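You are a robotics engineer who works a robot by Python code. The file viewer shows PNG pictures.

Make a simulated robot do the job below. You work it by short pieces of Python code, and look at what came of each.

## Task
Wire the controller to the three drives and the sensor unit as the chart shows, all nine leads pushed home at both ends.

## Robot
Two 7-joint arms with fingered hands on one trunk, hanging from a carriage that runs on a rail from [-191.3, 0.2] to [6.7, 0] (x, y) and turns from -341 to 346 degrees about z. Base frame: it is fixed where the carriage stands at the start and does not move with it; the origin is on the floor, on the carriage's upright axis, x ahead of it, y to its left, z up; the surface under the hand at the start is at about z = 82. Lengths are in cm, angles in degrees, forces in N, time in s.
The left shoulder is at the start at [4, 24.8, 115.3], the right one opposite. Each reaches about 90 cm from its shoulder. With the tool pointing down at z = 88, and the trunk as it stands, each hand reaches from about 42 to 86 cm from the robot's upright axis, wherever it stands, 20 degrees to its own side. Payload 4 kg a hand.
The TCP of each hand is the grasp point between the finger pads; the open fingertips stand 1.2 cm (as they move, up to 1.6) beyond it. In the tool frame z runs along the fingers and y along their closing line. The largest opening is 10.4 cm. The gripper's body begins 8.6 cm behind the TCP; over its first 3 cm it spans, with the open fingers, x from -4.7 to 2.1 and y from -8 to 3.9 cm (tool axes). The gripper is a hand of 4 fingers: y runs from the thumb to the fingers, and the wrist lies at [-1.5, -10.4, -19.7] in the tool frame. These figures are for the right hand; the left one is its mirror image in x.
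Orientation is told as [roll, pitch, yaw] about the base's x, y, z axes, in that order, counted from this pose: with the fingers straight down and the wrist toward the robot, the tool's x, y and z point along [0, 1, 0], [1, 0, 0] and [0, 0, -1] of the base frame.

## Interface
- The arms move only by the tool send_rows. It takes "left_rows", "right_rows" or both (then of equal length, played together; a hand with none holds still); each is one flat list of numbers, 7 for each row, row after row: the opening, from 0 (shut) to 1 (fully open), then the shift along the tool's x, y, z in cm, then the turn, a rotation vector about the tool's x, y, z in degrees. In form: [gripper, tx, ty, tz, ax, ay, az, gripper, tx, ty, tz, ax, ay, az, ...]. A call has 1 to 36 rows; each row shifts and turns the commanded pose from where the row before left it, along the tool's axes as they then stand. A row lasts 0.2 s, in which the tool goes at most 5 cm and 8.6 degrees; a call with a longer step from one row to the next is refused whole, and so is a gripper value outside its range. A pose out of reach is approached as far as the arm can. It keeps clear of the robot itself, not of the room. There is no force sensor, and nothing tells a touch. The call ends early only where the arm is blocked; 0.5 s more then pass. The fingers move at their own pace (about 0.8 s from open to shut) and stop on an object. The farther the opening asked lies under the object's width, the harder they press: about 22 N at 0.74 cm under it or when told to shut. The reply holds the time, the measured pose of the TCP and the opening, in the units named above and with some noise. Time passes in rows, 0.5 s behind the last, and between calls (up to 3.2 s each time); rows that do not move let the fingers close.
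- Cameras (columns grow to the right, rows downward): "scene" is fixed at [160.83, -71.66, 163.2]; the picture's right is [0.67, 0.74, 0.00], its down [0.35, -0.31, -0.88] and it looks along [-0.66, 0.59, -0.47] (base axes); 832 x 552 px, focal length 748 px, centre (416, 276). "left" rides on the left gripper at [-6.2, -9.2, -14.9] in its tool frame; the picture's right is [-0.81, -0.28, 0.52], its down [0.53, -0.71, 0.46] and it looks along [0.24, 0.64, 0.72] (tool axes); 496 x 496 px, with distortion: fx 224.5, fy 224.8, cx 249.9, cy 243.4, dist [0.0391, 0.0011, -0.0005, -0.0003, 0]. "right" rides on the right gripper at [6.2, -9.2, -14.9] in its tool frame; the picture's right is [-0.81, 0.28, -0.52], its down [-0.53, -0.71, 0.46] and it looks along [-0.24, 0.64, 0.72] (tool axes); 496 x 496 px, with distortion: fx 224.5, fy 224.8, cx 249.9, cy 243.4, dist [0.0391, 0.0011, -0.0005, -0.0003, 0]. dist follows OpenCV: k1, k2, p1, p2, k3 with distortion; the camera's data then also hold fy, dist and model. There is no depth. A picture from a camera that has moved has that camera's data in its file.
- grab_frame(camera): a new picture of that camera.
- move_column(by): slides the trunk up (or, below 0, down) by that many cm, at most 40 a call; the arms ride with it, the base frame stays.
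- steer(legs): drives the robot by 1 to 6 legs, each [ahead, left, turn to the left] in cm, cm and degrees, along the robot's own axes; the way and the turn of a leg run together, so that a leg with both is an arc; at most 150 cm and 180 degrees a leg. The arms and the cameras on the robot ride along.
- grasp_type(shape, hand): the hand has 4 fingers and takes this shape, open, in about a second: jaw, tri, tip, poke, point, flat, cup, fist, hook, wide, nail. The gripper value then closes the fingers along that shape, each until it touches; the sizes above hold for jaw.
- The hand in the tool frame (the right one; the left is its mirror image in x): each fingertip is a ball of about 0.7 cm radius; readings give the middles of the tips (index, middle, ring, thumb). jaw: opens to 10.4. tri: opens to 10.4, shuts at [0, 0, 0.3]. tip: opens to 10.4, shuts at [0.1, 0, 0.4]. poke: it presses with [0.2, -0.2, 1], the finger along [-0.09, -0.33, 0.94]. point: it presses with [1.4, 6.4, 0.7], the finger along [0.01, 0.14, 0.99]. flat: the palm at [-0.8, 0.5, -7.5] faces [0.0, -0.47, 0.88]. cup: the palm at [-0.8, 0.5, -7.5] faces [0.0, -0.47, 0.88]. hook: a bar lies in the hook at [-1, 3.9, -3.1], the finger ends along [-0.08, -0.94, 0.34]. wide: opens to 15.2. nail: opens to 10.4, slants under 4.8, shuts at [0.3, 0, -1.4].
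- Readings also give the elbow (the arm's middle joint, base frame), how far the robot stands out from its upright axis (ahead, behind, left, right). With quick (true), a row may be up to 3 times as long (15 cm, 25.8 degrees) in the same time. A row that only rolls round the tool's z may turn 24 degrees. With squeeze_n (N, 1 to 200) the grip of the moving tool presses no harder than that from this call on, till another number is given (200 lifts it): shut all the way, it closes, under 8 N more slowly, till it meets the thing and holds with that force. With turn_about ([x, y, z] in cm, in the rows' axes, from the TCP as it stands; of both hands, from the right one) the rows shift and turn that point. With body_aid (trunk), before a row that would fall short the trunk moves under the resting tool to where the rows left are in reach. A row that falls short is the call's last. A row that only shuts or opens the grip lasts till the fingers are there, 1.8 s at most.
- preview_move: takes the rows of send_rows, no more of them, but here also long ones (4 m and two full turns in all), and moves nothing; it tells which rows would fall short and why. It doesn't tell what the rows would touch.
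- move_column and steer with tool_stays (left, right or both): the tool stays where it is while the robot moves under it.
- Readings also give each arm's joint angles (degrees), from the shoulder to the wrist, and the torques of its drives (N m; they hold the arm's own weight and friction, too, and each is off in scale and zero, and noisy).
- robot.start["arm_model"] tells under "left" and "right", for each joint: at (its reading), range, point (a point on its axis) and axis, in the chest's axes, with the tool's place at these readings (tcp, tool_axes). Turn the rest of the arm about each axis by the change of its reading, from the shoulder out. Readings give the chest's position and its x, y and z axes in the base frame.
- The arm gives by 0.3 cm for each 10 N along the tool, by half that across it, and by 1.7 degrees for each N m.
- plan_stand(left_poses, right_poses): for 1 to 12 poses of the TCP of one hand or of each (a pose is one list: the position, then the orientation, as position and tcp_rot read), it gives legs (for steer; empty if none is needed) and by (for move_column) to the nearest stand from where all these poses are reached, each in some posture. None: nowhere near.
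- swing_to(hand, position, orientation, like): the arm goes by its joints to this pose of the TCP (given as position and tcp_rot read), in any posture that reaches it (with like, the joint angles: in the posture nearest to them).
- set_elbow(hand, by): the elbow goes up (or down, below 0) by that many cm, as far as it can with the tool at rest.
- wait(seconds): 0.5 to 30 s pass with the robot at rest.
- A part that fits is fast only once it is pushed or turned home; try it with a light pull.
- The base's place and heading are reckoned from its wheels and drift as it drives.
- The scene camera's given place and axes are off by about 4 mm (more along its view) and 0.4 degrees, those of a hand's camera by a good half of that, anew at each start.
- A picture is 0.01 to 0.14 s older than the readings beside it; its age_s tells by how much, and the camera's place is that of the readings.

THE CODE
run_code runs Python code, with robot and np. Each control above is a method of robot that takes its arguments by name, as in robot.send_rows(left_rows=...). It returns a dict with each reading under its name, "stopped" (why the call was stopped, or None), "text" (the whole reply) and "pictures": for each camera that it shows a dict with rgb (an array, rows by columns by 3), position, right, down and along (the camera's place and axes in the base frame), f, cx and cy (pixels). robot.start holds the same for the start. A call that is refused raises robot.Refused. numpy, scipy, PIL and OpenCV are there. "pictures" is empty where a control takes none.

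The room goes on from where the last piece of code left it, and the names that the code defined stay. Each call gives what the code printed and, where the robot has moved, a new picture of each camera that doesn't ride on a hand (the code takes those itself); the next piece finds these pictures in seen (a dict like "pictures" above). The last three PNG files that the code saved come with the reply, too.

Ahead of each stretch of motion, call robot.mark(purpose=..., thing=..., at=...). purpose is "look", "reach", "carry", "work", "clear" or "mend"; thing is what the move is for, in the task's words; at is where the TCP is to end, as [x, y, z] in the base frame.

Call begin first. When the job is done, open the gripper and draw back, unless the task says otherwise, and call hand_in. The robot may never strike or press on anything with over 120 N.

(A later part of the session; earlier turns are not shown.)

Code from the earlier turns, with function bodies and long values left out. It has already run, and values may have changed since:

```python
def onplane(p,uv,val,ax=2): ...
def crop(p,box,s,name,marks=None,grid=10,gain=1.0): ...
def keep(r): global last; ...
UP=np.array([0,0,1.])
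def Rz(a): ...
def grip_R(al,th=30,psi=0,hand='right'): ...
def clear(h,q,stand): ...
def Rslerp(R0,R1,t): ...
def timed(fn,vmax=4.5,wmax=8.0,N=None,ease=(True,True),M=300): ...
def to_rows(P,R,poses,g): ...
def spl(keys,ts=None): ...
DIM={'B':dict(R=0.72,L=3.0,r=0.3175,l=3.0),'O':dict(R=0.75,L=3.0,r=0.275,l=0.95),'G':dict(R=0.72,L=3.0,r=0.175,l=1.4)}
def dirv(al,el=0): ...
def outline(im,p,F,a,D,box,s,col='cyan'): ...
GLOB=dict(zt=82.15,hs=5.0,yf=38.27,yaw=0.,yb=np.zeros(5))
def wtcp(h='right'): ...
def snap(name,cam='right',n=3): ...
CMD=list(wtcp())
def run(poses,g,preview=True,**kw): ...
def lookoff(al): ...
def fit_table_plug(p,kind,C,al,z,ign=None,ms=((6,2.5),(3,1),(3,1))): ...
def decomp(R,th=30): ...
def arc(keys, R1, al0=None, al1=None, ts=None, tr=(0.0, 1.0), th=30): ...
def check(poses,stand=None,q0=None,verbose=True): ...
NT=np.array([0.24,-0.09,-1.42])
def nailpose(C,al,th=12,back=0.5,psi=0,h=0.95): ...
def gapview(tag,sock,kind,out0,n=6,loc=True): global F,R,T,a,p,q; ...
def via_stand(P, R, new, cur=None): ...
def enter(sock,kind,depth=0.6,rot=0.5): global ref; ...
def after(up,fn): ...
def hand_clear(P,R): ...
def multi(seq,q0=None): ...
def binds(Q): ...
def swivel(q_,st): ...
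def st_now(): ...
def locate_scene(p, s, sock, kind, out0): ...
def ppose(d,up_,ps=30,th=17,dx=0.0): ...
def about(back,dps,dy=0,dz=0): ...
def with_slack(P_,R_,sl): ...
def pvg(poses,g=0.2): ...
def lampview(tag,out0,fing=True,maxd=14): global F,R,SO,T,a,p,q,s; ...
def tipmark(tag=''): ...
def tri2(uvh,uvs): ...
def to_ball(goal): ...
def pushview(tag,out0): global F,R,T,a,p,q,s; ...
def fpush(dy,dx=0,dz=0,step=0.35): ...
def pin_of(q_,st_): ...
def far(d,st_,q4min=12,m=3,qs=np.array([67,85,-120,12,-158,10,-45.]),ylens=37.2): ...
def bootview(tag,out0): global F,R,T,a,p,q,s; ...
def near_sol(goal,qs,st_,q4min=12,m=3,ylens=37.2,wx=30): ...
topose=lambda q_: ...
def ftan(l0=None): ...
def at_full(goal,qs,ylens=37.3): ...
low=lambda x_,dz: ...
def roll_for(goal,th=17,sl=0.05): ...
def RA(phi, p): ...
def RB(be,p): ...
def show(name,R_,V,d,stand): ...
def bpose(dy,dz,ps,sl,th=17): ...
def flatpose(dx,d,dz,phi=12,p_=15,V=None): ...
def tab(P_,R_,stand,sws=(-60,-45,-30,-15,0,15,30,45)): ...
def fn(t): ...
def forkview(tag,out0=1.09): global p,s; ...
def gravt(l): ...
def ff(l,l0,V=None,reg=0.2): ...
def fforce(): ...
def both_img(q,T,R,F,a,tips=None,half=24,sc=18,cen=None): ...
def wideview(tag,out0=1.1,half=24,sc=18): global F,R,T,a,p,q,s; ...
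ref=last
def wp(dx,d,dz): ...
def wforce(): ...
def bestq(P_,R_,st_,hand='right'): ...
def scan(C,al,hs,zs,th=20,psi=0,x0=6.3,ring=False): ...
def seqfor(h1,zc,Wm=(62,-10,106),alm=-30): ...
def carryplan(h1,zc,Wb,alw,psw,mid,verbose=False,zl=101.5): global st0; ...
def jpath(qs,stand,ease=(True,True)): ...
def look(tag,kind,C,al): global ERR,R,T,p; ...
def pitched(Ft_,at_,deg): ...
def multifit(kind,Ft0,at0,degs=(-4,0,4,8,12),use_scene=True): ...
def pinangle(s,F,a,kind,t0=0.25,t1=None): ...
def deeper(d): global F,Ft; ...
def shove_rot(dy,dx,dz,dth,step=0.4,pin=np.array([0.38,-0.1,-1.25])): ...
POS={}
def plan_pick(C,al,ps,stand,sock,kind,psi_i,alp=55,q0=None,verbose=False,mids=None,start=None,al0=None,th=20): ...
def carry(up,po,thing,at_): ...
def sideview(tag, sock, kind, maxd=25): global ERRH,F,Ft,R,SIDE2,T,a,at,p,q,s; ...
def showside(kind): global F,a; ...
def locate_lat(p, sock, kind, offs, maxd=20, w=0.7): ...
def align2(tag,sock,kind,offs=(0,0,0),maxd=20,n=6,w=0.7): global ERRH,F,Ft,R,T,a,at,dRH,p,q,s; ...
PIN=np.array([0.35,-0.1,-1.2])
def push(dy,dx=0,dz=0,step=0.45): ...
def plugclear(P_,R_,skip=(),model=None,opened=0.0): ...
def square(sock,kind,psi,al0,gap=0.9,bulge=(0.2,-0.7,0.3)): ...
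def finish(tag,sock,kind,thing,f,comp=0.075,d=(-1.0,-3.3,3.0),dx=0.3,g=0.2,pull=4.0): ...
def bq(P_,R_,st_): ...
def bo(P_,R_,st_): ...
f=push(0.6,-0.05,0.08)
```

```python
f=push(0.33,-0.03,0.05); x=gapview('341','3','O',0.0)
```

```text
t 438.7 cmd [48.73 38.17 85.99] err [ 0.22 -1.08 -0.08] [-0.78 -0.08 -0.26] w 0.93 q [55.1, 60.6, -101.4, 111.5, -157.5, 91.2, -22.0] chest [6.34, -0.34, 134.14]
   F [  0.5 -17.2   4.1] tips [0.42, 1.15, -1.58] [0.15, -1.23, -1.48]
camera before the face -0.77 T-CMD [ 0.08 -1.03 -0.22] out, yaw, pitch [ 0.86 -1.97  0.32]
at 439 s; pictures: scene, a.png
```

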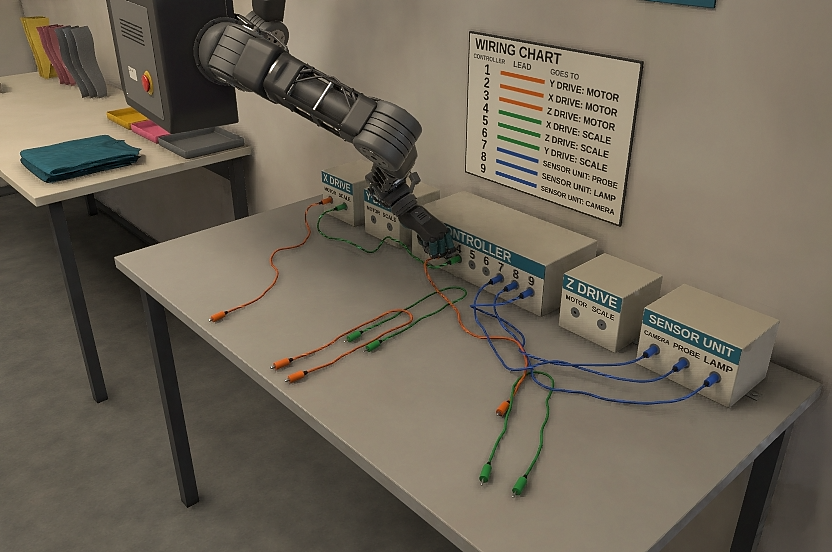

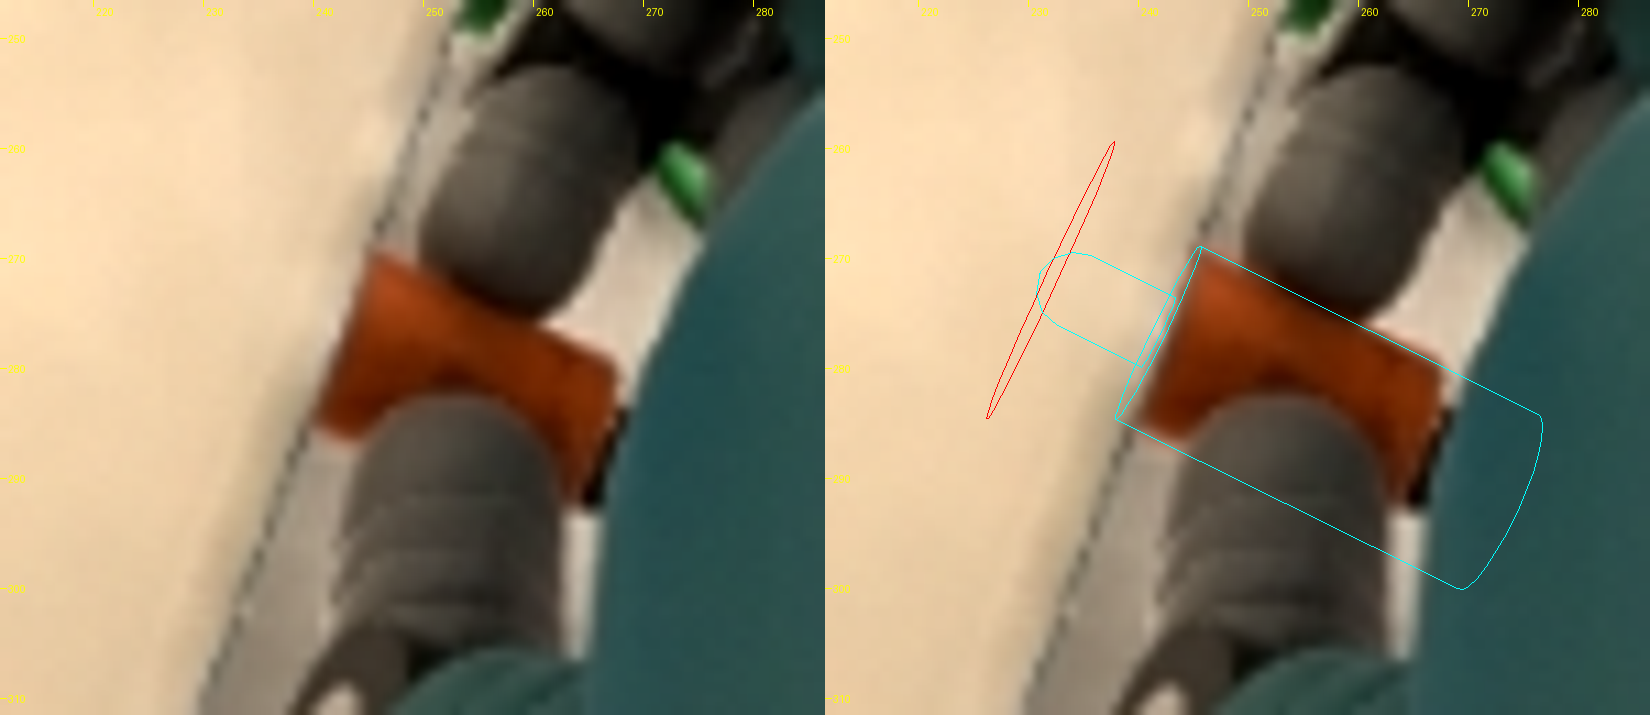

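```python
finish('342','3','O','third orange lead, plug in controller socket 3',f,comp=0.075,d=(-0.3,-2.8,3.3),dx=0.12)
```

```text
t 439.6 cmd [48.85 36.58 85.99] err [ 0.05  0.45 -0.03] [0.11 0.13 0.01] w 0.84 q [54.6, 61.6, -101.6, 112.8, -158.7, 91.0, -21.2] chest [6.34, 0.02, 134.04]
   F [-0.4  3.7 -1.7] tips [0.31, 1.0, -1.45] [0.21, -1.18, -1.46]
t 441.3 cmd [48.55 33.78 89.29] err [0.03 0.16 0.08] [-0.18  0.13 -0.21] w 2.08 q [55.3, 67.2, -101.5, 122.0, -158.9, 94.9, -20.9] chest [6.35, -0.02, 134.04]
located on ['1', '2', '4*', '5', '6', '7*'] dropped [] shift [-0.05  0.09 -0.05 -0.   -0.02  0.02] sd [0.01 0.01 0.03] res [0.09 0.12 0.51 0.12 0.05 0.04]
camera before the face 2.54 T-CMD [-0.02  0.23  0.03] out, yaw, pitch [0.02 5.2  5.84]
['7', '4', 'Xs', '8', 'Xm', 'lamp', 'probe', 'cam', '9', '3']
at 441 s; pictures: scene, a.png
```

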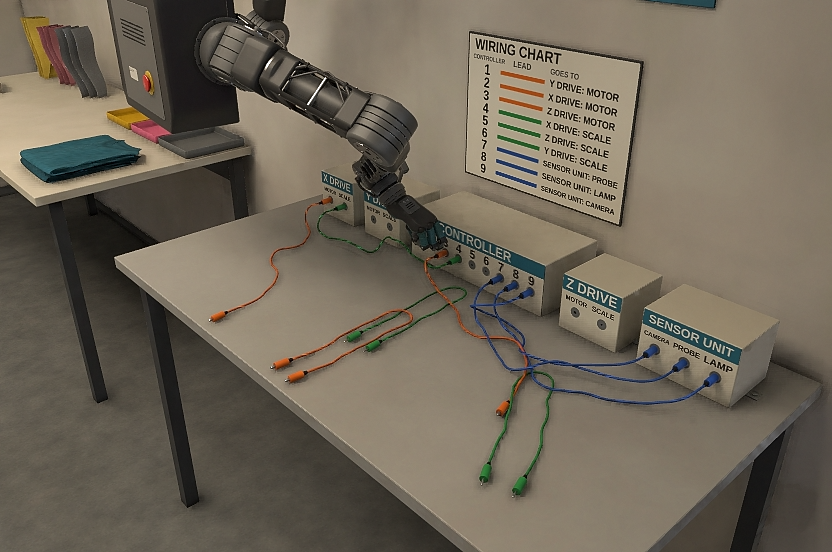

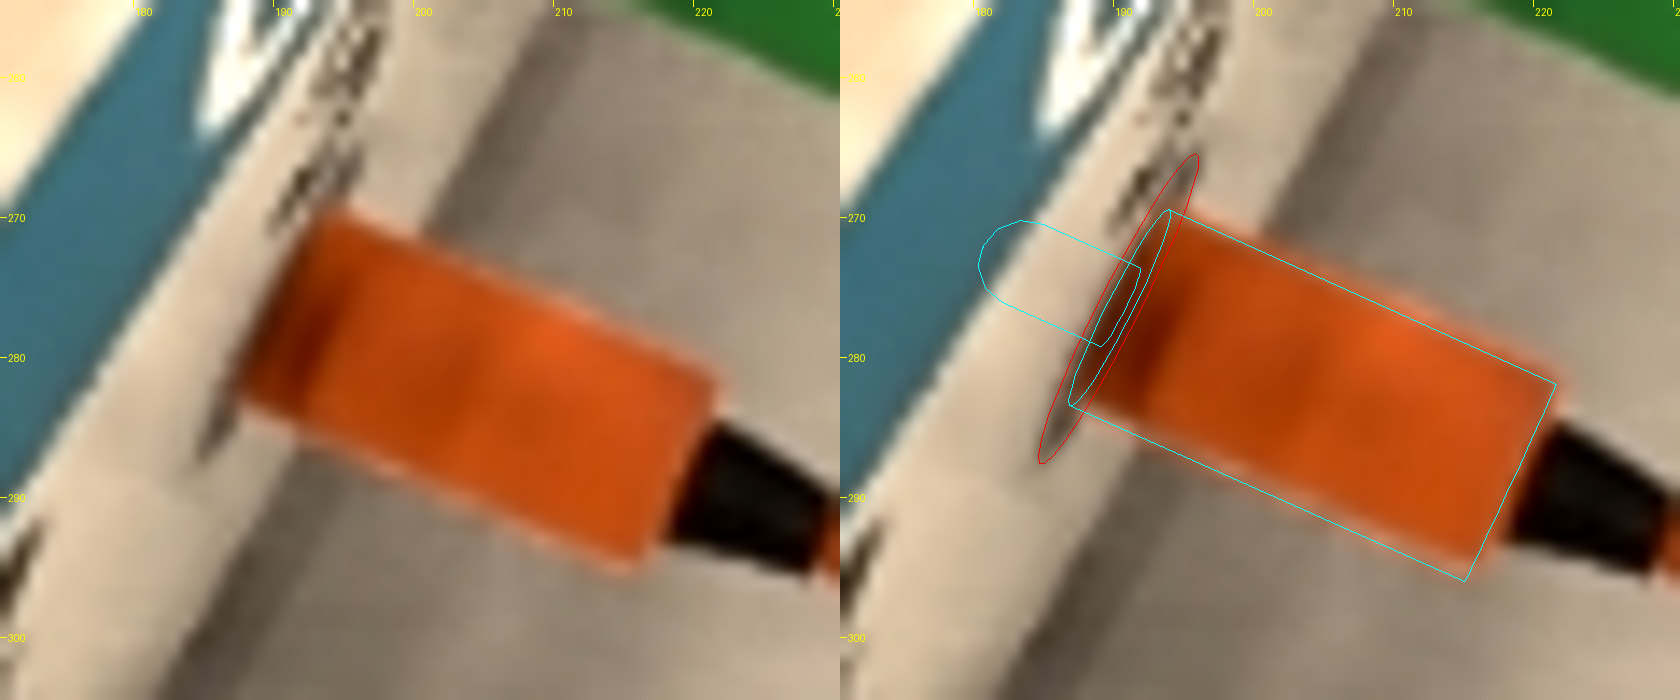

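```python
s=snap('S343','scene',24)
for k,kind,uv,al_ in (('O3b','O',(501.5,409),-85),('G3a','G',(485.5,472),-68),('G3b','G',(520,485),-73)):
    C0=onplane(s,uv,82.39)[0]; C,al,e=fit_table_plug(s,kind,C0,al_,82.39); POS[k]=(C,al); print(k,C,al,e)
box=(450,325,610,440); im=crop(s,box,10,None,gain=1.3); C,al=POS['O3b']; outline(im,s,C+dirv(al)*1.375,dirv(al),DIM['O'],box,10); im.save('a.png')
```

```text
O3b [93.61  9.13 82.39] -71.92086661412466 9.50507956973054
G3a [102.58  -4.78  82.39] -59.726729095379454 5.2506416414559265
G3b [107.93  -2.95  82.39] -70.72851121410694 4.83787499032094
at 441 s; pictures: a.png
```

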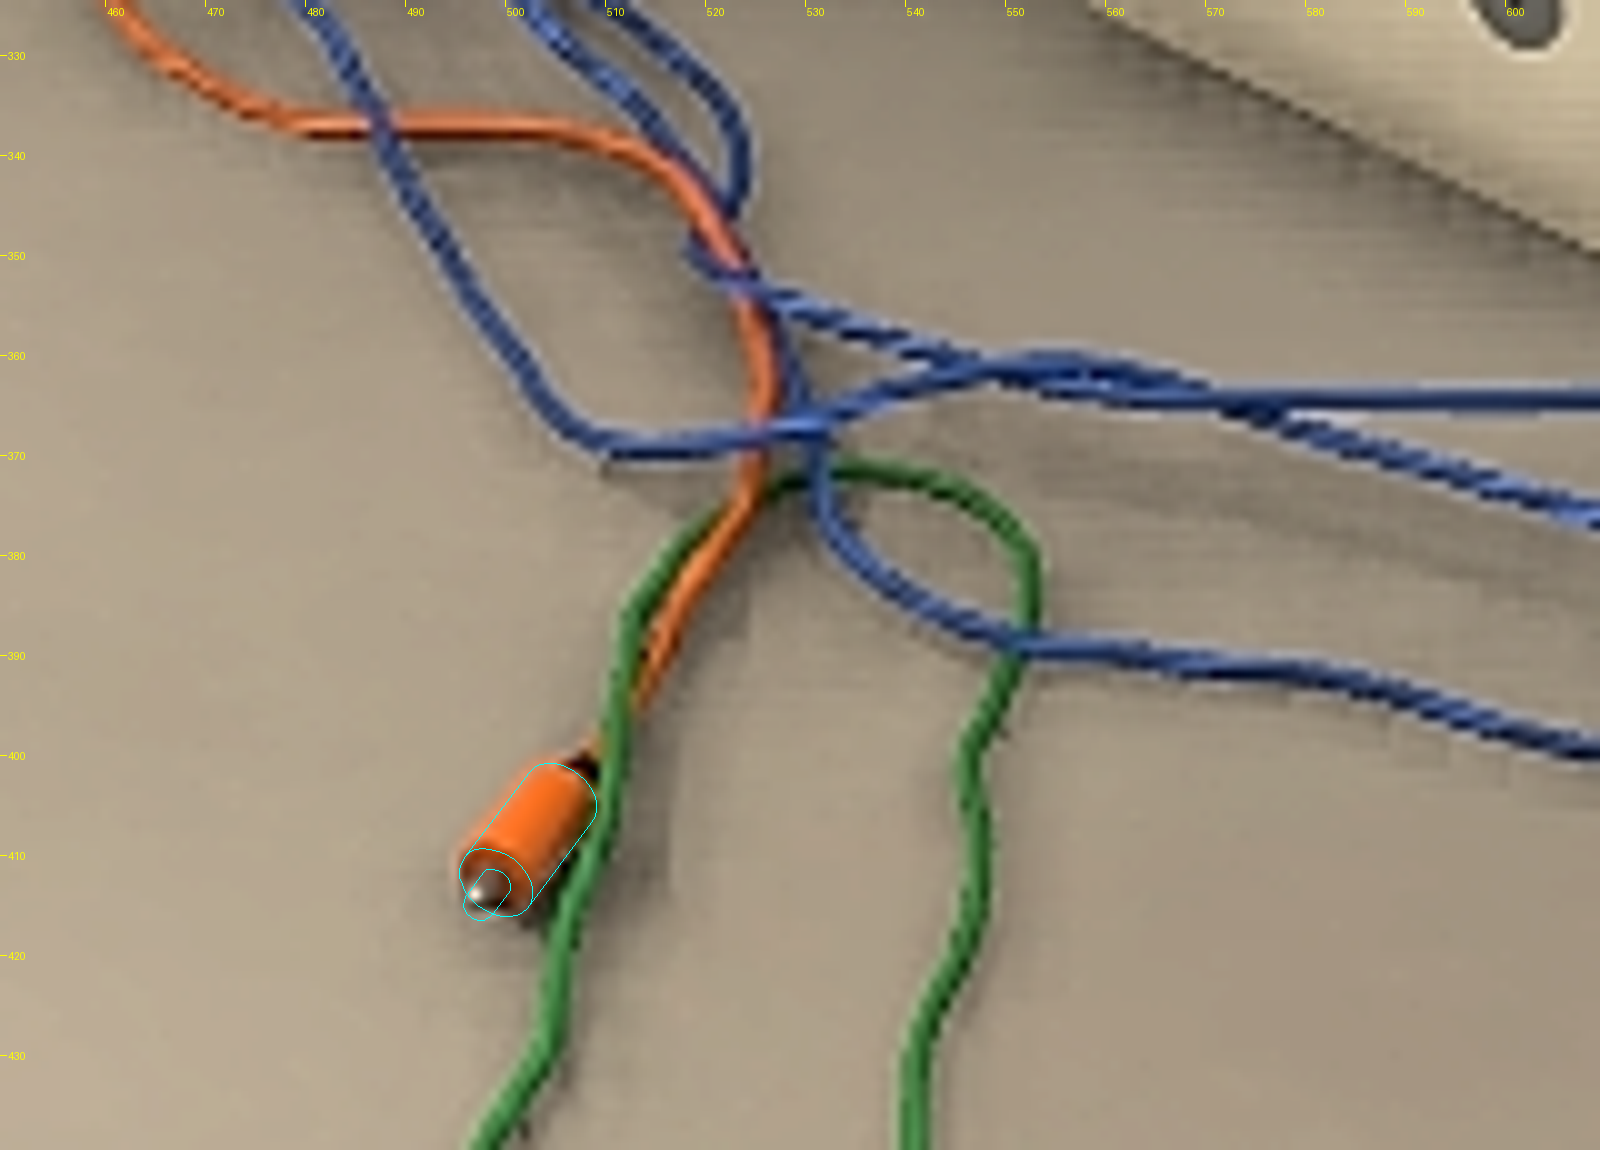

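```python
hs=(83.5,90,96,101)
C=POS['O3b'][0]
for al_ in (-72,-62,-54,-45):
  for ps in (-8.5,):
    P_,R_=nailpose(C,al_,20,back=0.6,psi=ps,h=0.62); print('O3b hand al',al_,ps)
    for z_ in (104,109,114): print('  ',z_,' '.join(bq(P_,R_,(6.35,h,z_)) for h in hs))
def ringpose(C,al,th=10,back=0.3,psi=0,h=0.62):
    R=grip_R(al+180,th,psi); return np.r_[C[:2],GLOB['zt']+h]-dirv(al)*back-R@NT,R
C,al=POS['G3a']
for th_ in (0,15):
  for ps in (0,6):
    P_,R_=ringpose(C,al,th_,psi=ps); print('G3a ring',th_,ps)
    for z_ in (109,116,124,134): print('  ',z_,' '.join(bq(P_,R_,(6.35,h,z_)) for h in hs))
```

```text
O3b hand al -72 -8.5
   104    --       --       --       --   
   109    --       --       --       --   
   114    --       --       --       --   
O3b hand al -62 -8.5
   104   3(j4) 0   4(j6) 0  14(j4)12  10(j4)17
   109    --      3(j4) 0   5(j4) 0    --   
   114    --       --       --       --   
O3b hand al -54 -8.5
   104   6(j6) 0  23(j6)13  26(j6)18  26(j4)21
   109  13(j6) 4  22(j6)10  25(j4)17  23(j4)21
   114   8(j4) 0  16(j4)12  17(j4) 1  12(j6) 9
O3b hand al -45 -8.5
   104  25(j6)11  31(j2)17  33(j2)19  36(j2)22
   109  12(j6) 3  31(j1)16  36(j4)20  35(j4)23
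   114  20(j6) 9  29(j6) 6  31(j4)21  29(j4)25
G3a ring 0 0
   109  36(j4)40  30(j1)48  22(j4)37    --   
   116  28(j4)38  21(j4)28    --       --   
   124    --       --       --       --   
   134    --       --       --       --   
G3a ring 0 6
   109  40(j2)41  33(j3)48  19(j2)33  19(j5)31
   116  35(j4)39  22(j2)29  19(j4)33    --   
   124  15(j4)22    --       --       --   
   134    --       --       --       --   
G3a ring 15 0
   109    --       --       --       --   
   116    --       --       --       --   
   124    --       --       --       --   
   134    --       --       --       --   
G3a ring 15 6
   109  20(j4)36    --       --       --   
   116    --       --       --       --   
   124    --       --       --       --   
   134    --       --       --       --
at 441 s; pictures: none, as the robot has not moved
```

```python
print(NT,GLOB)
st=st_now(); Z1=112.0; dz=st[2]-Z1; st1=(st[0],st[1],Z1)
C,al=POS['G3a']; Pk,Rk=ringpose(C,al,0,back=0.2,psi=0); Pl=Pk+lookoff(al+180)+UP*2.0
Pu=Pl+UP*dz
po=arc([CMD[0]+[5,-6,5],(CMD[0]+Pu)/2+[0,0,3],Pu],Rk,al0=90,al1=al+180,th=20)
tail=[(Pk+UP*(dz+3),Rk),(Pk+UP*dz,Rk)]
c,Q=check(po+tail); print(binds(Q),pvg(po+tail,0.21)); print(Q[::2].round())
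for X in ((76,-2,-60),(76,-2,-75),(72,0,-70),(78,-4,-70)):
    P_,R_=ringpose(np.array([X[0],X[1],82.39]),X[2],0,back=0.2); P2,R2=nailpose(np.array([X[0],X[1],82.39]),X[2],20,back=0.6,psi=-3,h=0.62)
    print(X,'lay',bq(P_,R_,st1),'pick again',bq(P2,R2,st1),bq(P2,R2,(st[0],st[1],122)),bq(P2,R2,(st[0],st[1],130)))
```

```text
[ 0.24 -0.09 -1.42] {'zt': np.float64(81.70719614015474), 'hs': np.float64(5.018118388822991), 'yf': np.float64(38.82819911631778), 'yaw': np.float64(0.032627245955971634), 'yb': array([-0., -0.,  0.,  0., -0.])}
n 19 cost 2498 margin 0 clear arm/hand/trunk [13.42  5.8  17.56] other arm 42.7 end q [  11.  102. -107.   43. -132.  -39.  -72.]
j5@3:0 every row is in reach
[[  56.   72. -103.  126. -160.   94.  -22.]
 [  48.   93.  -94.  137. -163.   84.  -32.]
 [  58.  113. -103.  138. -163.   66.  -45.]
 [  58.  126. -102.  132. -158.   48.  -60.]
 [  55.  133. -100.  122. -147.   30.  -77.]
 [  37.  133.  -95.  107. -140.    9.  -80.]
 [  19.  128.  -96.   89. -129.  -13.  -85.]
 [  11.  118. -102.   65. -132.  -32.  -77.]
 [  16.  107. -114.   42. -133.  -45.  -70.]
 [  11.  102. -107.   43. -132.  -39.  -72.]]
(76, -2, -60) lay  12(j2)10 pick again  30(j2)18  42(j2)17  47(j6) 2
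(76, -2, -75) lay  10(j2) 9 pick again  31(j2)18  42(j2)17  18(j3) 1
(72, 0, -70) lay   8(j2) 0 pick again  29(j2)19  41(j2)18  47(j6) 3
(78, -4, -70) lay  13(j2)10 pick again  31(j2)18  43(j2)17   3(j6) 0
at 441 s; pictures: scene
```

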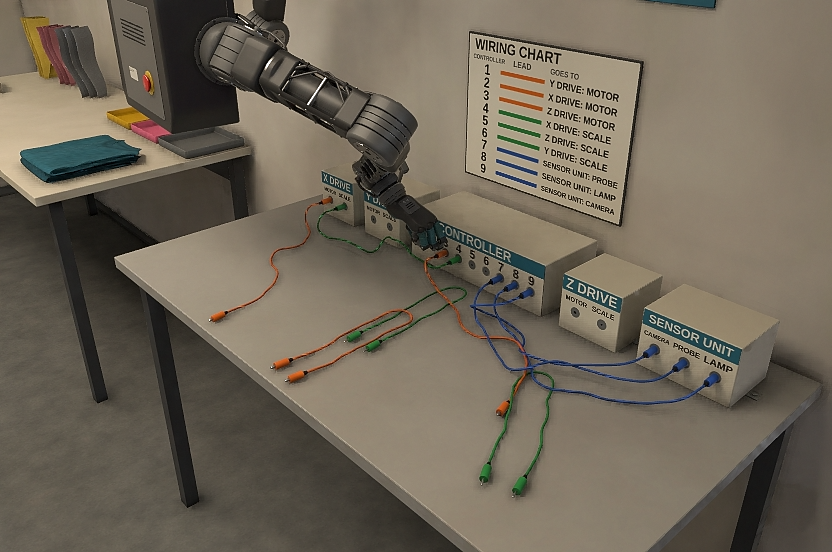

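```python
st0=st
CO=POS['O3b'][0]; PO,RO=nailpose(CO,-45,20,back=0.9,psi=-7,h=0.62); POl=PO+lookoff(-45)+UP*1.5
def stretchplan(Z1,lay,psl,th_=0,ps=0,verbose=False):
    st1=(st[0],st[1],Z1); dz=st[2]-Z1
    Pk,Rk=ringpose(C,al,th_,back=0.2,psi=ps); Pl=Pk+lookoff(al+180)+UP*2.0; Pu=Pl+UP*dz
    A=arc([CMD[0]+[8,-5,3],(CMD[0]+Pu)/2+[3,0,0],Pu],Rk,al0=90,al1=al+180,tr=(0.1,1),th=20)
    up=[(Pk+UP*d,Rk) for d in (3,0,1.3,2.3)]
    Pd,Rd=ringpose(np.array([lay[0],lay[1],82.39]),lay[2],th_,back=0.2,psi=psl)
    B=after(up,lambda:arc([Pk+[-3,0,7],(Pk+Pd)/2+[0,0,8],Pd+[1,0,4],Pd],Rd,al0=al+180,al1=lay[2]+180,th=20))
    D=after([(Pd+UP*3,Rd)],lambda:arc([(Pd+POl)/2+[-2,0,5],POl],RO,al0=lay[2]+180,al1=-45,th=20))
    seq=[(P_,R_,st) for P_,R_ in A]+[(P_,R_,st1) for P_,R_ in up+B+[(Pd+UP*3,Rd)]+D+[(PO+UP*2,RO),(PO,RO)]]
    r=multi(seq)
    if r is None: return None
    Q=r[1]; n1=len(A); n2=n1+4+len(B)
    if verbose:
        for i in list(range(0,len(Q),3))+[len(Q)-1]: print(i,Q[i].round().astype(int),np.round(clear('right',Q[i],seq[i][2]),1),'sw %.0f'%swivel(Q[i],seq[i][2])[0])
    return '%.0f'%r[0],binds(Q[:n1]),binds(Q[n1:n2]),binds(Q[n2:]),'j6 at lay %.0f'%Q[n2-1][5]
for Z1 in (108,112,116):
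    for lay in ((81,-7,-75),(84,-7,-75),(82,-7,-95)):
        print(Z1,lay,stretchplan(Z1,lay,0))
```

```text
108 (81, -7, -75) ('76219', 'j2@0:2', 'j6@8:19', 'j6@20:19', 'j6 at lay -89')
108 (84, -7, -75) ('5328', 'j5@3:0', 'j2@8:11', 'j2@4:0', 'j6 at lay -43')
108 (82, -7, -95) ('76074', 'j2@0:2', 'j6@7:19', 'j6@18:18', 'j6 at lay -87')
112 (81, -7, -75) ('76243', 'j2@0:2', 'j6@9:22', 'j6@3:15', 'j6 at lay -89')
112 (84, -7, -75) ('76147', 'j2@0:2', 'j6@8:21', 'j6@2:17', 'j6 at lay -90')
112 (82, -7, -95) ('76078', 'j2@0:2', 'j6@8:18', 'j6@18:19', 'j6 at lay -87')
116 (81, -7, -75) ('76076', 'j2@0:2', 'j6@8:21', 'j6@20:19', 'j6 at lay -88')
116 (84, -7, -75) ('76021', 'j2@0:2', 'j6@8:23', 'j6@20:19', 'j6 at lay -87')
116 (82, -7, -95) ('76021', 'j2@0:2', 'j6@8:21', 'j6@18:19', 'j6 at lay -85')
at 441 s; pictures: none, as the robot has not moved
```

```python
def stretchplan(Z1,lay,psl,th_=0,ps=0,Z2=112,verbose=False,k1=(9,-3,2)):
    st1=(st[0],st[1],Z1); dz=st[2]-Z1
    Pk,Rk=ringpose(C,al,th_,back=0.2,psi=ps); Pl=Pk+lookoff(al+180)+UP*2.0; Pu=Pl+UP*dz
    A=arc([CMD[0]+k1,(CMD[0]+Pu)/2+[5,3,0],Pu],Rk,al0=90,al1=al+180,tr=(0.3,1),th=20)
    up=[(Pk+UP*d,Rk) for d in (3,0,1.3,2.3)]
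    Pd,Rd=ringpose(np.array([lay[0],lay[1],82.39]),lay[2],th_,back=0.2,psi=psl)
    B=after(up,lambda:arc([Pk+[-3,0,7],(Pk+Pd)/2+[0,0,8],Pd+[1,0,4],Pd],Rd,al0=al+180,al1=lay[2]+180,th=20))
    Pv=POl+UP*(Z1-Z2)
    D=after([(Pd+UP*3,Rd)],lambda:arc([(Pd+Pv)/2+[0,0,1],Pv],RO,al0=lay[2]+180,al1=-45,th=20))
    seq=[(P_,R_,st) for P_,R_ in A]+[(P_,R_,st1) for P_,R_ in up+B+[(Pd+UP*3,Rd)]+D]+[(P_,R_,(st[0],st[1],Z2)) for P_,R_ in [(PO+UP*2,RO),(PO,RO)]]
    r=multi(seq)
    if r is None: return None
    Q=r[1]; n1=len(A); n2=n1+4+len(B)
    if verbose:
        for i in list(range(0,len(Q),2))+[len(Q)-1]: print(i,Q[i].round().astype(int),np.round(clear('right',Q[i],seq[i][2]),1),'sw %.0f'%swivel(Q[i],seq[i][2])[0])
    return '%.0f'%r[0],binds(Q[:n1]),binds(Q[n1:n2]),binds(Q[n2:]),'j6 at pick %.0f lay %.0f'%(Q[n1+1][5],Q[n2-1][5])
for Z1 in (120,124):
  for th_,ps in ((-8,0),(-8,5)):
    for lay in ((82,-7,-75),(84,-7,-100),(82,-4,-120)):
        print(Z1,th_,ps,lay,stretchplan(Z1,lay,0,th_,ps))
```

```text
120 -8 0 (82, -7, -75) ('75690', 'j2@0:2', 'j6@8:29', 'j6@20:18', 'j6 at pick -59 lay -79')
120 -8 0 (84, -7, -100) ('75655', 'j2@0:2', 'j6@8:31', 'j6@17:18', 'j6 at pick -59 lay -76')
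120 -8 0 (82, -4, -120) ('75658', 'j2@0:2', 'j6@9:30', 'j6@15:18', 'j6 at pick -59 lay -79')
120 -8 5 (82, -7, -75) ('4312', 'j5@4:1', 'j2@8:21', 'j1@22:0', 'j6 at pick -25 lay -40')
120 -8 5 (84, -7, -100) ('3750', 'j5@4:1', 'j2@8:16', 'j1@19:0', 'j6 at pick -25 lay 32')
120 -8 5 (82, -4, -120) ('3423', 'j5@4:1', 'j2@9:19', 'j1@17:0', 'j6 at pick -24 lay 40')
124 -8 0 (82, -7, -75) ('75764', 'j2@0:2', 'j2@11:30', 'j6@20:18', 'j6 at pick -52 lay -73')
124 -8 0 (84, -7, -100) ('75728', 'j2@0:2', 'j2@11:33', 'j6@17:18', 'j6 at pick -52 lay -70')
124 -8 0 (82, -4, -120) ('75733', 'j2@0:2', 'j2@12:31', 'j6@15:18', 'j6 at pick -53 lay -71')
124 -8 5 (82, -7, -75) ('75716', 'j2@0:2', 'j2@11:30', 'j6@20:18', 'j6 at pick -50 lay -73')
124 -8 5 (84, -7, -100) ('75690', 'j2@0:2', 'j2@11:33', 'j6@17:18', 'j6 at pick -51 lay -70')
124 -8 5 (82, -4, -120) ('75703', 'j2@0:2', 'j2@12:31', 'j6@15:18', 'j6 at pick -51 lay -71')
at 441 s; pictures: none, as the robot has not moved
```

```python
qn=np.array(last['right_joint angles'])
def stretchplan(H,Z1,lay,psl,th_=0,ps=0,Z2=110,alO=-35,verbose=False):
    sta=(st[0],H,st[2]); st1=(st[0],H,Z1); dz=st[2]-Z1; P1,R1=via_stand(CMD[0],CMD[1],st,sta)
    Pk,Rk=ringpose(C,al,th_,back=0.2,psi=ps); Pl=Pk+lookoff(al+180)+UP*2.0; Pu=Pl+UP*dz; a0=90+H-st[1]
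    A=after([(P1,R1)],lambda:arc([P1+[9,-1,2],(P1+Pu)/2+[4,2,0],Pu],Rk,al0=a0,al1=al+180,tr=(0.25,1),th=20))
    up=[(Pk+UP*d,Rk) for d in (3,0,1.3,2.3)]
    Pd,Rd=ringpose(np.array([lay[0],lay[1],82.39]),lay[2],th_,back=0.2,psi=psl)
    B=after(up,lambda:arc([Pk+[-3,0,7],(Pk+Pd)/2+[0,0,8],Pd+[1,0,4],Pd],Rd,al0=al+180,al1=lay[2]+180,th=20))
    PO,RO=nailpose(CO,alO,20,back=0.9,psi=-7,h=0.62); POl=PO+lookoff(alO)+UP*1.5; Pv=POl+UP*(Z1-Z2)
    D=after([(Pd+UP*3,Rd)],lambda:arc([(Pd+Pv)/2+[0,0,1],Pv],RO,al0=lay[2]+180,al1=alO,th=20))
    seq=[(P_,R_,sta) for P_,R_ in A]+[(P_,R_,st1) for P_,R_ in up+B+[(Pd+UP*3,Rd)]+D]+[(P_,R_,(st[0],H,Z2)) for P_,R_ in [(PO+UP*2,RO),(PO,RO)]]
    r=multi(seq)
    if r is None: return None
    Q=r[1]; n1=len(A); n2=n1+4+len(B)
    if verbose:
        for i in list(range(0,len(Q),2))+[len(Q)-1]: print(i,Q[i].round().astype(int),np.round(clear('right',Q[i],seq[i][2]),1),'sw %.0f'%swivel(Q[i],seq[i][2])[0])
    return '%.0f'%r[0],binds(Q[:n1]),binds(Q[n1:n2]),binds(Q[n2:]),'j6 at pick %.0f lay %.0f'%(Q[n1+1][5],Q[n2-1][5])
for H in (60,66,72):
  for Z1 in (110,118):
    for th_,ps in ((0,0),(-8,0)):
        print(H,Z1,th_,ps,stretchplan(H,Z1,(82,-7,-90),0,th_,ps))
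```

```text
60 110 0 0 None
60 110 -8 0 None
60 118 0 0 None
60 118 -8 0 None
66 110 0 0 ('5228', 'j5@1:1', 'j2@8:6', 'j6@13:7', 'j6 at pick -34 lay 25')
66 110 -8 0 ('6051', 'j5@1:1', 'j2@7:2', 'j6@13:2', 'j6 at pick -25 lay 34')
66 118 0 0 ('75468', 'j2@0:3', 'j6@8:25', 'j6@17:16', 'j6 at pick -63 lay -81')
66 118 -8 0 ('75317', 'j2@0:3', 'j6@8:27', 'j6@17:16', 'j6 at pick -61 lay -80')
72 110 0 0 ('4257', 'j5@1:3', 'j2@8:6', 'j6@14:7', 'j6 at pick -34 lay 26')
72 110 -8 0 ('4172', 'j5@1:3', 'j2@8:5', 'j6@14:7', 'j6 at pick -26 lay 33')
72 118 0 0 ('75437', 'j2@0:3', 'j6@8:24', 'j6@17:18', 'j6 at pick -64 lay -82')
72 118 -8 0 ('4292', 'j5@0:5', 'j1@1:15', 'j3@12:8', 'j6 at pick -21 lay 36')
at 441 s; pictures: none, as the robot has not moved
```

```python
print(stretchplan(83.5,118,(84,-6,-100),0,-8,3,112,-40,True))
print(stretchplan(72,116,(84,-6,-100),0,-8,3,110,-35,True))
```

```text
0 [  56   71 -102  123 -159   92  -23] [11.7  4.4 21.1] sw 10
2 [  19   84  -61  122 -161   81  -34] [14.2  5.9 25.1] sw 15
4 [  21   99  -68  121 -160   65  -33] [18.7 10.8 25.6] sw 34
6 [  40  110  -91  119 -161   50  -42] [24.5 14.  24.9] sw 42
8 [  59  119 -107  112 -157   37  -64] [27.2 15.5 23.6] sw 39
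10 [  61  123 -108  101 -145   24  -86] [29.1 17.2 22.8] sw 41
12 [  41  120 -104   86 -135    4  -92] [31.1 19.  23.4] sw 59
14 [  23  113 -105   67 -129  -17  -90] [33.1 20.9 24.5] sw 80
16 [  23  106 -114   50 -131  -28  -85] [34.3 22.1 25.2] sw 90
18 [  23   99 -113   48 -126  -24  -88] [12.6  0.5 25.6] sw 90
20 [  20  103 -108   51 -130  -23  -86] [14.9  2.8 25.4] sw 88
22 [  16  117  -99   69 -141  -12  -73] [19.8  7.6 24. ] sw 82
24 [  20  129  -97   93 -131    6  -79] [20.8  8.5 21.7] sw 76
26 [  24  131  -99  106 -142   22  -59] [17.5  5.  21.2] sw 73
28 [  27  125 -102  105 -139   29  -56] [13.2  0.6 22.6] sw 71
30 [  23  128  -96  107 -129   29  -60] [16.5  3.9 21.7] sw 71
32 [  21  127  -89  103 -111   36  -60] [17.5  4.8 22.1] sw 68
34 [ 17 125 -82  99 -98  44 -55] [18.5  5.7 22.6] sw 66
36 [ 13 122 -75  94 -88  52 -48] [19.5  6.7 23. ] sw 64
38 [  6 120 -66  88 -80  59 -38] [20.4  7.6 23.3] sw 63
40 [ -3 118 -57  81 -72  66 -28] [21.3  8.5 23.6] sw 63
42 [-15 116 -45  72 -64  74 -18] [19.4  9.4 23.8] sw 64
44 [-31 115 -31  59 -55  82  -9] [17.5 10.3 23.8] sw 66
46 [-43 113 -18  49 -54  89  -3] [16.5 10.9 24. ] sw 64
48 [-55 108  -8  44 -56  86  -6] [12.6 -0.2 24.6] sw 64
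48 [-55 108  -8  44 -56  86  -6] [12.6 -0.2 24.6] sw 64
('3509', 'j5@1:2', 'j2@8:16', 'j1@19:11', 'j6 at pick -24 lay 29')
0 [-14 -20  18 122 -44 -68  64] [14.3  9.1  1.4] sw -110
2 [-11  -2  22 119 -28 -76  64] [12.4 11.1  5.5] sw -87
4 [ -9   5  35 116 -14 -75  50] [12.7 13.3  7.8] sw -79
6 [ -9  13  46 111   1 -75  33] [13.8 15.4 10.4] sw -72
8 [ -3  20  57 101  10 -75  11] [15.1 17.7 12.5] sw -76
10 [  2  30  65  88  16 -75  -9] [18.1 20.1 15.6] sw -80
12 [  4  43  70  70  23 -73 -26] [23.1 22.6 19.3] sw -80
14 [  7  52  72  55  25 -70 -38] [27.4 24.1 21.7] sw -83
16 [ 12  47  70  52  20 -64 -40] [ 7.5  0.5 20.5] sw -88
18 [ 14  48  71  55  18 -67 -39] [ 7.8  2.8 20.6] sw -89
20 [ 16  42  72  72   8 -77 -29] [ 5.7  7.5 19.1] sw -94
22 [ 12  30  73  94  -1 -87 -16] [ 0.9  8.4 15.6] sw -93
24 [ 11  17  74 108 -11 -88  -8] [-2.7  5.  11.6] sw -96
26 [ 12  11  74 106 -18 -83  -2] [-3.6  0.6  9.9] sw -99
28 [ 17  13  73 108 -23 -88   0] [-2.6  3.9 10.5] sw -102
30 [ 21  15  68 103 -33 -91  17] [-1.3  4.8 11.1] sw -105
32 [ 33  14  68  98 -49 -90  30] [ 1.7  5.9 11.5] sw -116
34 [ 44  13  69  92 -63 -88  46] [ 5.3  6.9 12.7] sw -127
36 [ 54  13  71  85 -77 -87  64] [ 9.5  7.9 14.2] sw -137
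38 [ 63  13  74  76 -89 -88  84] [13.6  8.8 15.6] sw -147
40 [  72   16   78   64 -100  -91  107] [15.2  9.8 17. ] sw -156
42 [  78   21   81   49 -108  -96  129] [17.  10.7 18.3] sw -163
44 [  78   27   88   42 -112  -93  135] [13.7  1.8 19.2] sw -169
45 [  76   28   88   40 -110  -92  137] [12.6 -0.2 19.2] sw -168
('75217', 'j2@0:3', 'j6@8:26', 'j6@16:18', 'j6 at pick -64 lay -83')
at 441 s; pictures: none, as the robot has not moved
```

```python
Z1=120.0; TH=-8; dz=st[2]-Z1
print(stretchplan(83.5,Z1,(82,-7,-100),0,TH,3,112,-40))
Pk,Rk=ringpose(C,al,TH,back=0.2,psi=3); Pl=Pk+lookoff(al+180)+UP*1.5; Pu=Pl+UP*dz
A=arc([CMD[0]+[9,-1.5,2],(CMD[0]+Pu)/2+[4,2,0],Pu],Rk,al0=90,al1=al+180,tr=(0.25,1),th=20)
tail=[(Pk+UP*(dz+3),Rk),(Pk+UP*dz,Rk)]
c,Q=check(A+tail); t_=pvg(A+tail,0.22); print(binds(Q),t_,min(plugclear(*x_) for x_ in A))
if 'every' in t_ and c<10000:
    robot.mark(purpose='reach',thing='plug of the third green lead, which lies across the orange plug and out of easy reach',at=[float(v) for v in Pk])
    r=run(A,0.22); q_=np.array(last['right_joint angles']); print(np.round(clear('right',q_,st_now()),1),last['right_elbow'],swivel(q_,st_now()))
```

```text
('4803', 'j5@6:2', 'j2@9:17', 'j2@3:10', 'j6 at pick -28 lay -24')
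n 19 cost 74642 margin 3 clear arm/hand/trunk [11.83  4.56  1.33] other arm 40.9 end q [-23.  49.  81.  45.  46. -53. -37.]
j2@0:3 every row is in reach (3.44, '3', 3)
at 441 s; pictures: scene
```

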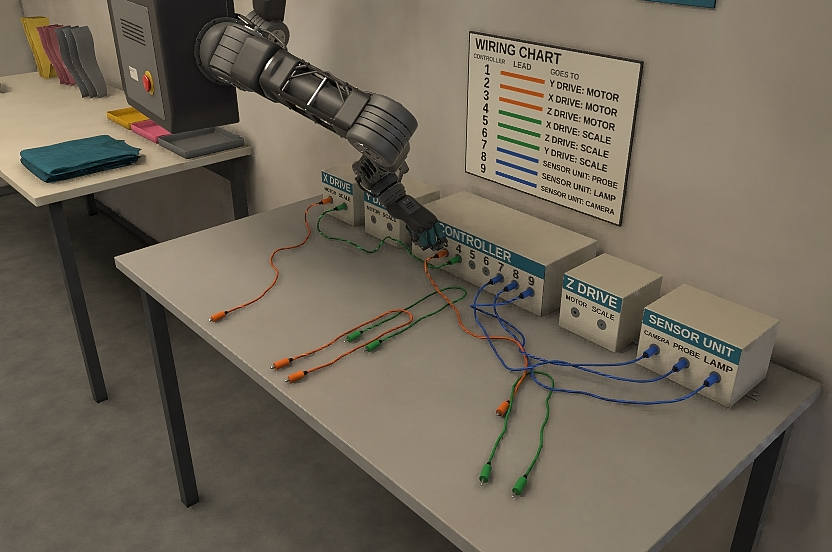

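```python
def stretchplan(Z1,lay,psl,th_,ps,Z2=112,alO=-40,verbose=False,tra=(0,1)):
    st1=(st[0],st[1],Z1); dz=st[2]-Z1
    Pk,Rk=ringpose(C,al,th_,back=0.2,psi=ps); Pl=Pk+lookoff(al+180)+UP*1.5; Pu=Pl+UP*dz
    def fa(t):
        a0,d0=decomp(CMD[1],20); u=np.clip((t-0.35)/0.65,0,1); v=min(1,t/0.55)
        return spA(t),Rz((al+180-90)*u*u*(3-2*u))@Rslerp(CMD[1],grip_R(90,th_,ps),v)
    K=np.array([CMD[0],CMD[0]+[9,-1.5,2],(CMD[0]+Pu)/2+[4,2,0],Pu]); c_=np.r_[0,np.cumsum(np.linalg.norm(np.diff(K,axis=0),axis=1))]; spA=spl(K,c_/c_[-1])
    A=timed(fa,vmax=4.6,wmax=8.3)
    up=[(Pk+UP*d,Rk) for d in (3,0,1.3,2.3)]
    Pd,Rd=ringpose(np.array([lay[0],lay[1],82.39]),lay[2],th_,back=0.2,psi=psl)
    B=after(up,lambda:arc([Pk+[-3,0,7],(Pk+Pd)/2+[0,0,8],Pd+[1,0,4],Pd],Rd,al0=al+180,al1=lay[2]+180,th=th_))
    PO,RO=nailpose(CO,alO,20,back=0.9,psi=-7,h=0.62); POl=PO+lookoff(alO)+UP*1.5; Pv=POl+UP*(Z1-Z2)
    D=after([(Pd+UP*3,Rd)],lambda:arc([(Pd+Pv)/2+[0,0,1],Pv],RO,al0=lay[2]+180,al1=alO,th=20))
    seq=[(P_,R_,st) for P_,R_ in A]+[(P_,R_,st1) for P_,R_ in up+B+[(Pd+UP*3,Rd)]+D]+[(P_,R_,(st[0],st[1],Z2)) for P_,R_ in [(PO+UP*2,RO),(PO,RO)]]
    r=multi(seq)
    if r is None: return None,A
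    Q=r[1]; n1=len(A); n2=n1+4+len(B)
    if verbose:
        for i in list(range(0,len(Q),2))+[len(Q)-1]: print(i,Q[i].round().astype(int),np.round(clear('right',Q[i],seq[i][2]),1),'sw %.0f'%swivel(Q[i],seq[i][2])[0])
    return ('%.0f'%r[0],binds(Q[:n1]),binds(Q[n1:n2]),binds(Q[n2:]),'j6 at pick %.0f lay %.0f least %.0f'%(Q[n1+1][5],Q[n2-1][5],abs(Q[:,5]).min())),A
for Z1 in (114,120):
  for th_,ps in ((-20,0),(-20,-6),(-28,-4)):
    for lay in ((82,-7,-100),(82,-7,-115)):
        print(Z1,th_,ps,lay,stretchplan(Z1,lay,0,th_,ps)[0])
```

```text
114 -20 0 (82, -7, -100) ('3048', 'j5@0:7', 'j2@8:10', 'j1@19:11', 'j6 at pick -13 lay 38 least 2')
114 -20 0 (82, -7, -115) ('2713', 'j5@0:7', 'j2@9:11', 'j1@18:11', 'j6 at pick -13 lay 41 least 1')
114 -20 -6 (82, -7, -100) ('3231', 'j5@0:4', 'j2@8:10', 'j1@19:11', 'j6 at pick -25 lay 34 least 2')
114 -20 -6 (82, -7, -115) ('2942', 'j5@0:4', 'j2@9:8', 'j1@18:11', 'j6 at pick -25 lay 33 least 4')
114 -28 -4 (82, -7, -100) ('4541', 'j5@0:1', 'j2@8:11', 'j1@20:11', 'j6 at pick -11 lay 42 least 3')
114 -28 -4 (82, -7, -115) ('4643', 'j5@0:1', 'j2@7:10', 'j1@18:11', 'j6 at pick -11 lay 41 least 5')
120 -20 0 (82, -7, -100) ('75439', 'j2@0:3', 'j2@11:31', 'j6@17:21', 'j6 at pick -56 lay -75 least 56')
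120 -20 0 (82, -7, -115) ('75394', 'j2@0:3', 'j6@10:30', 'j6@16:21', 'j6 at pick -56 lay -80 least 56')
120 -20 -6 (82, -7, -100) ('2947', 'j3@3:2', 'j2@8:19', 'j1@19:11', 'j6 at pick -18 lay 36 least 1')
120 -20 -6 (82, -7, -115) ('3147', 'j3@3:2', 'j2@9:19', 'j1@18:11', 'j6 at pick -18 lay 41 least 1')
120 -28 -4 (82, -7, -100) ('75455', 'j2@0:3', 'j2@11:31', 'j6@18:21', 'j6 at pick -56 lay -76 least 56')
120 -28 -4 (82, -7, -115) ('4170', 'j5@0:1', 'j2@9:19', 'j1@18:11', 'j6 at pick -5 lay 40 least 3')
at 441 s; pictures: none, as the robot has not moved
```

```python
Z1=119.0; TH=-15; PS=-3; dz=st[2]-Z1
t_,A=stretchplan(Z1,(82,-7,-105),0,TH,PS); print(t_)
Pk,Rk=ringpose(C,al,TH,back=0.2,psi=PS); Pl=Pk+lookoff(al+180)+UP*1.5
tail=[(Pk+UP*(dz+3),Rk),(Pk+UP*dz,Rk)]; t_=pvg(A+tail,0.22); print(len(A),t_,min(plugclear(*x_) for x_ in A),min(hand_clear(*x_).min() for x_ in A))
if 'every' in t_:
    robot.mark(purpose='reach',thing='plug of the third green lead, which lies across the orange plug and out of easy reach',at=[float(v) for v in Pk])
    r=run(A,0.22); q_=np.array(last['right_joint angles']); print(np.round(clear('right',q_,st_now()),1),last['right_elbow'],swivel(q_,st_now()))
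```

```text
('3937', 'j5@0:1', 'j2@8:17', 'j1@19:11', 'j6 at pick -20 lay 36 least 2')
17 right hand would fall short: row 15, 16, 17 (row 15: joint 7 at its end (1 is at the shoulder); short by 0.7 cm and 0.0 degrees; another posture of th (3.44, '3', 3) 4.46716933536934
at 441 s; pictures: scene
```

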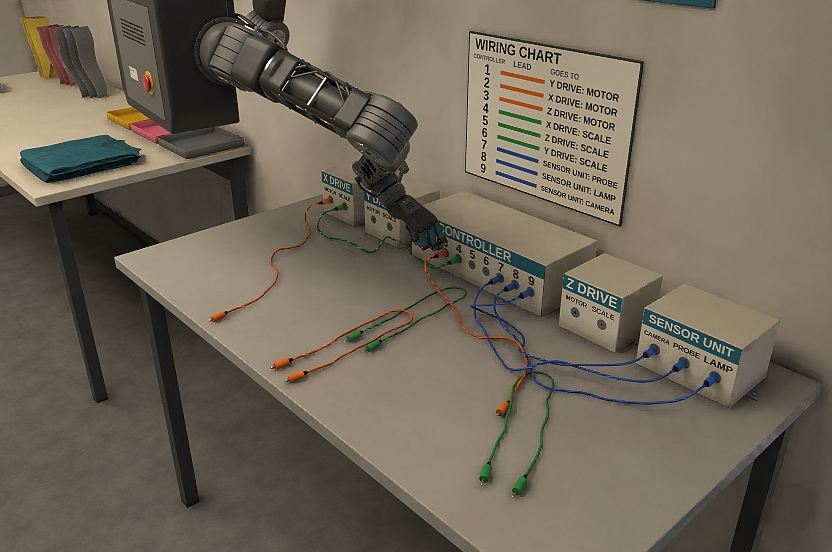

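```python
def fullplan(Z1,lay,th_,ps,psl=0,Z2=112,alO=-40):
    dz=st[2]-Z1
    Pk,Rk=ringpose(C,al,th_,back=0.2,psi=ps); Pl=Pk+lookoff(al+180)+UP*1.5; Pu=Pl+UP*dz
    A=arc([CMD[0]+[9,-1.5,2],(CMD[0]+Pu)/2+[4,2,0],Pu],Rk,al0=90,al1=al+180,tr=(0.2,1),th=20)
    up=[(Pk+UP*d,Rk) for d in (0,2.3)]
    Pd,Rd=ringpose(np.array([lay[0],lay[1],82.39]),lay[2],th_,back=0.2,psi=psl)
    B=after(up,lambda:arc([Pk+[-3,0,7],(Pk+Pd)/2+[0,0,8],Pd+[1,0,4],Pd],Rd,al0=al+180,al1=lay[2]+180,th=th_))
    PO,RO=nailpose(CO,alO,20,back=0.9,psi=-7,h=0.62); POl=PO+lookoff(alO)+UP*1.5; Pv=POl+UP*(Z1-Z2)
    D=after([(Pd+UP*3,Rd)],lambda:arc([(Pd+Pv)/2+[0,0,1],Pv],RO,al0=lay[2]+180,al1=alO,th=20))
    sh=lambda L:[(P_+UP*dz,R_) for P_,R_ in L]
    po=A[1:-1]+A[-1:]+sh(up+B[1:-1:2]+B[-1:]+[(Pd+UP*3,Rd)]+D[2:-1:3]+D[-1:]+[(PO+UP*(Z1-Z2),RO)])
    return A,po,len(A)-1
for Z1 in (119,114):
  for th_,ps in ((0,0),(0,6),(-8,3),(-8,8),(8,6)):
    A,po,n1=fullplan(Z1,(82,-7,-100),th_,ps)
    try: print(Z1,th_,ps,n1,len(po),robot.preview_move(right_rows=to_rows(CMD[0],CMD[1],po[:36],0.22))['text'].split('\n')[0][:170])
    except Exception as e: print(Z1,th_,ps,len(po),e)
```

```text
119 0 0 16 30 every row is in reach
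119 0 6 16 30 every row is in reach
119 -8 3 16 30 every row is in reach
119 -8 8 16 30 every row is in reach
119 8 6 16 30 right hand would fall short: row 6 (row 6: joint 5 at its end (1 is at the shoulder); short by 3.5 cm and 2.0 degrees; another posture of the arm reaches the last pose; w
114 0 0 17 31 every row is in reach
114 0 6 17 31 every row is in reach
114 -8 3 17 31 every row is in reach
114 -8 8 17 31 every row is in reach
114 8 6 16 30 every row is in reach
at 441 s; pictures: scene
```

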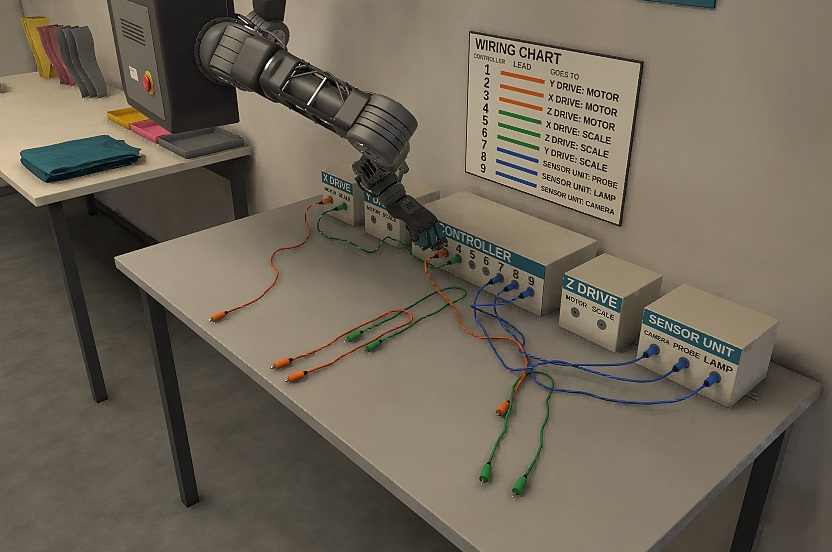

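```python
Z1=118.0; TH=-4; PS=3; dz=st[2]-Z1
A,po,n1=fullplan(Z1,(82,-7,-100),TH,PS); t_=pvg(po,0.22); t2=pvg(A,0.22); print(t_,t2,min(plugclear(*x_) for x_ in A),min(hand_clear(*x_).min() for x_ in A))
Pk,Rk=ringpose(C,al,TH,back=0.2,psi=PS)
if 'every' in t_ and 'every' in t2:
    robot.mark(purpose='reach',thing='plug of the third green lead, which lies across the orange plug and out of easy reach',at=[float(v) for v in Pk])
    r=run(A,0.22); q_=np.array(last['right_joint angles']); print(np.round(clear('right',q_,st_now()),1),last['right_elbow'],swivel(q_,st_now()))
```

```text
every row is in reach every row is in reach (3.42, '3', 3) 4.56770012684356
t 445.3 cmd [103.01  -8.16 102.07] err [-0.06  0.2   0.01] [ 0.22  0.01 -0.17] w 2.2 q [35.7, 104.9, -122.2, 45.7, -137.6, -31.7, -79.0] chest [6.33, 0.03, 134.17]
[33.6 21.4 25.2] [62.99, -7.39, 138.11] (np.float64(85.57912343160045), np.float64(10.264774714348464))
at 445 s; pictures: scene
```

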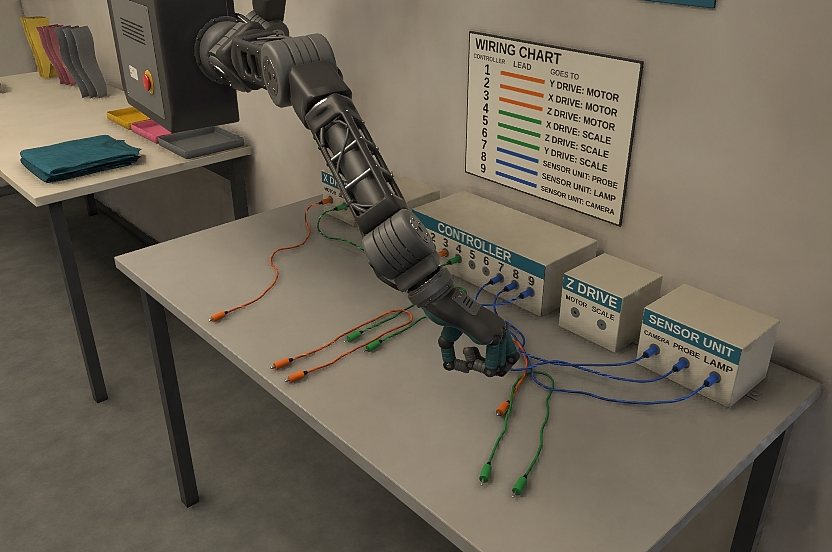

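```python
r=keep(robot.move_column(by=-float(dz))); CMD[:]=[CMD[0]-UP*dz,CMD[1]]; print(r['time'],r['stopped'],r['chest position'],wtcp()[0]-CMD[0],r['right_joint angles'])
C1,al1=look('344','G',C,al)
```

```text
448.0 None [6.3, 0.05, 118.16] [-0.11  0.24 -0.06] [34.2, 104.8, -121.6, 46.0, -136.1, -31.7, -79.7]
ERR [-0.06  0.26 -0.1 ] [102.89  -5.11  82.39] al -60.3 rms 3.0 moved [ 0.31 -0.33  0.  ]
at 448 s; pictures: scene, a.png
```

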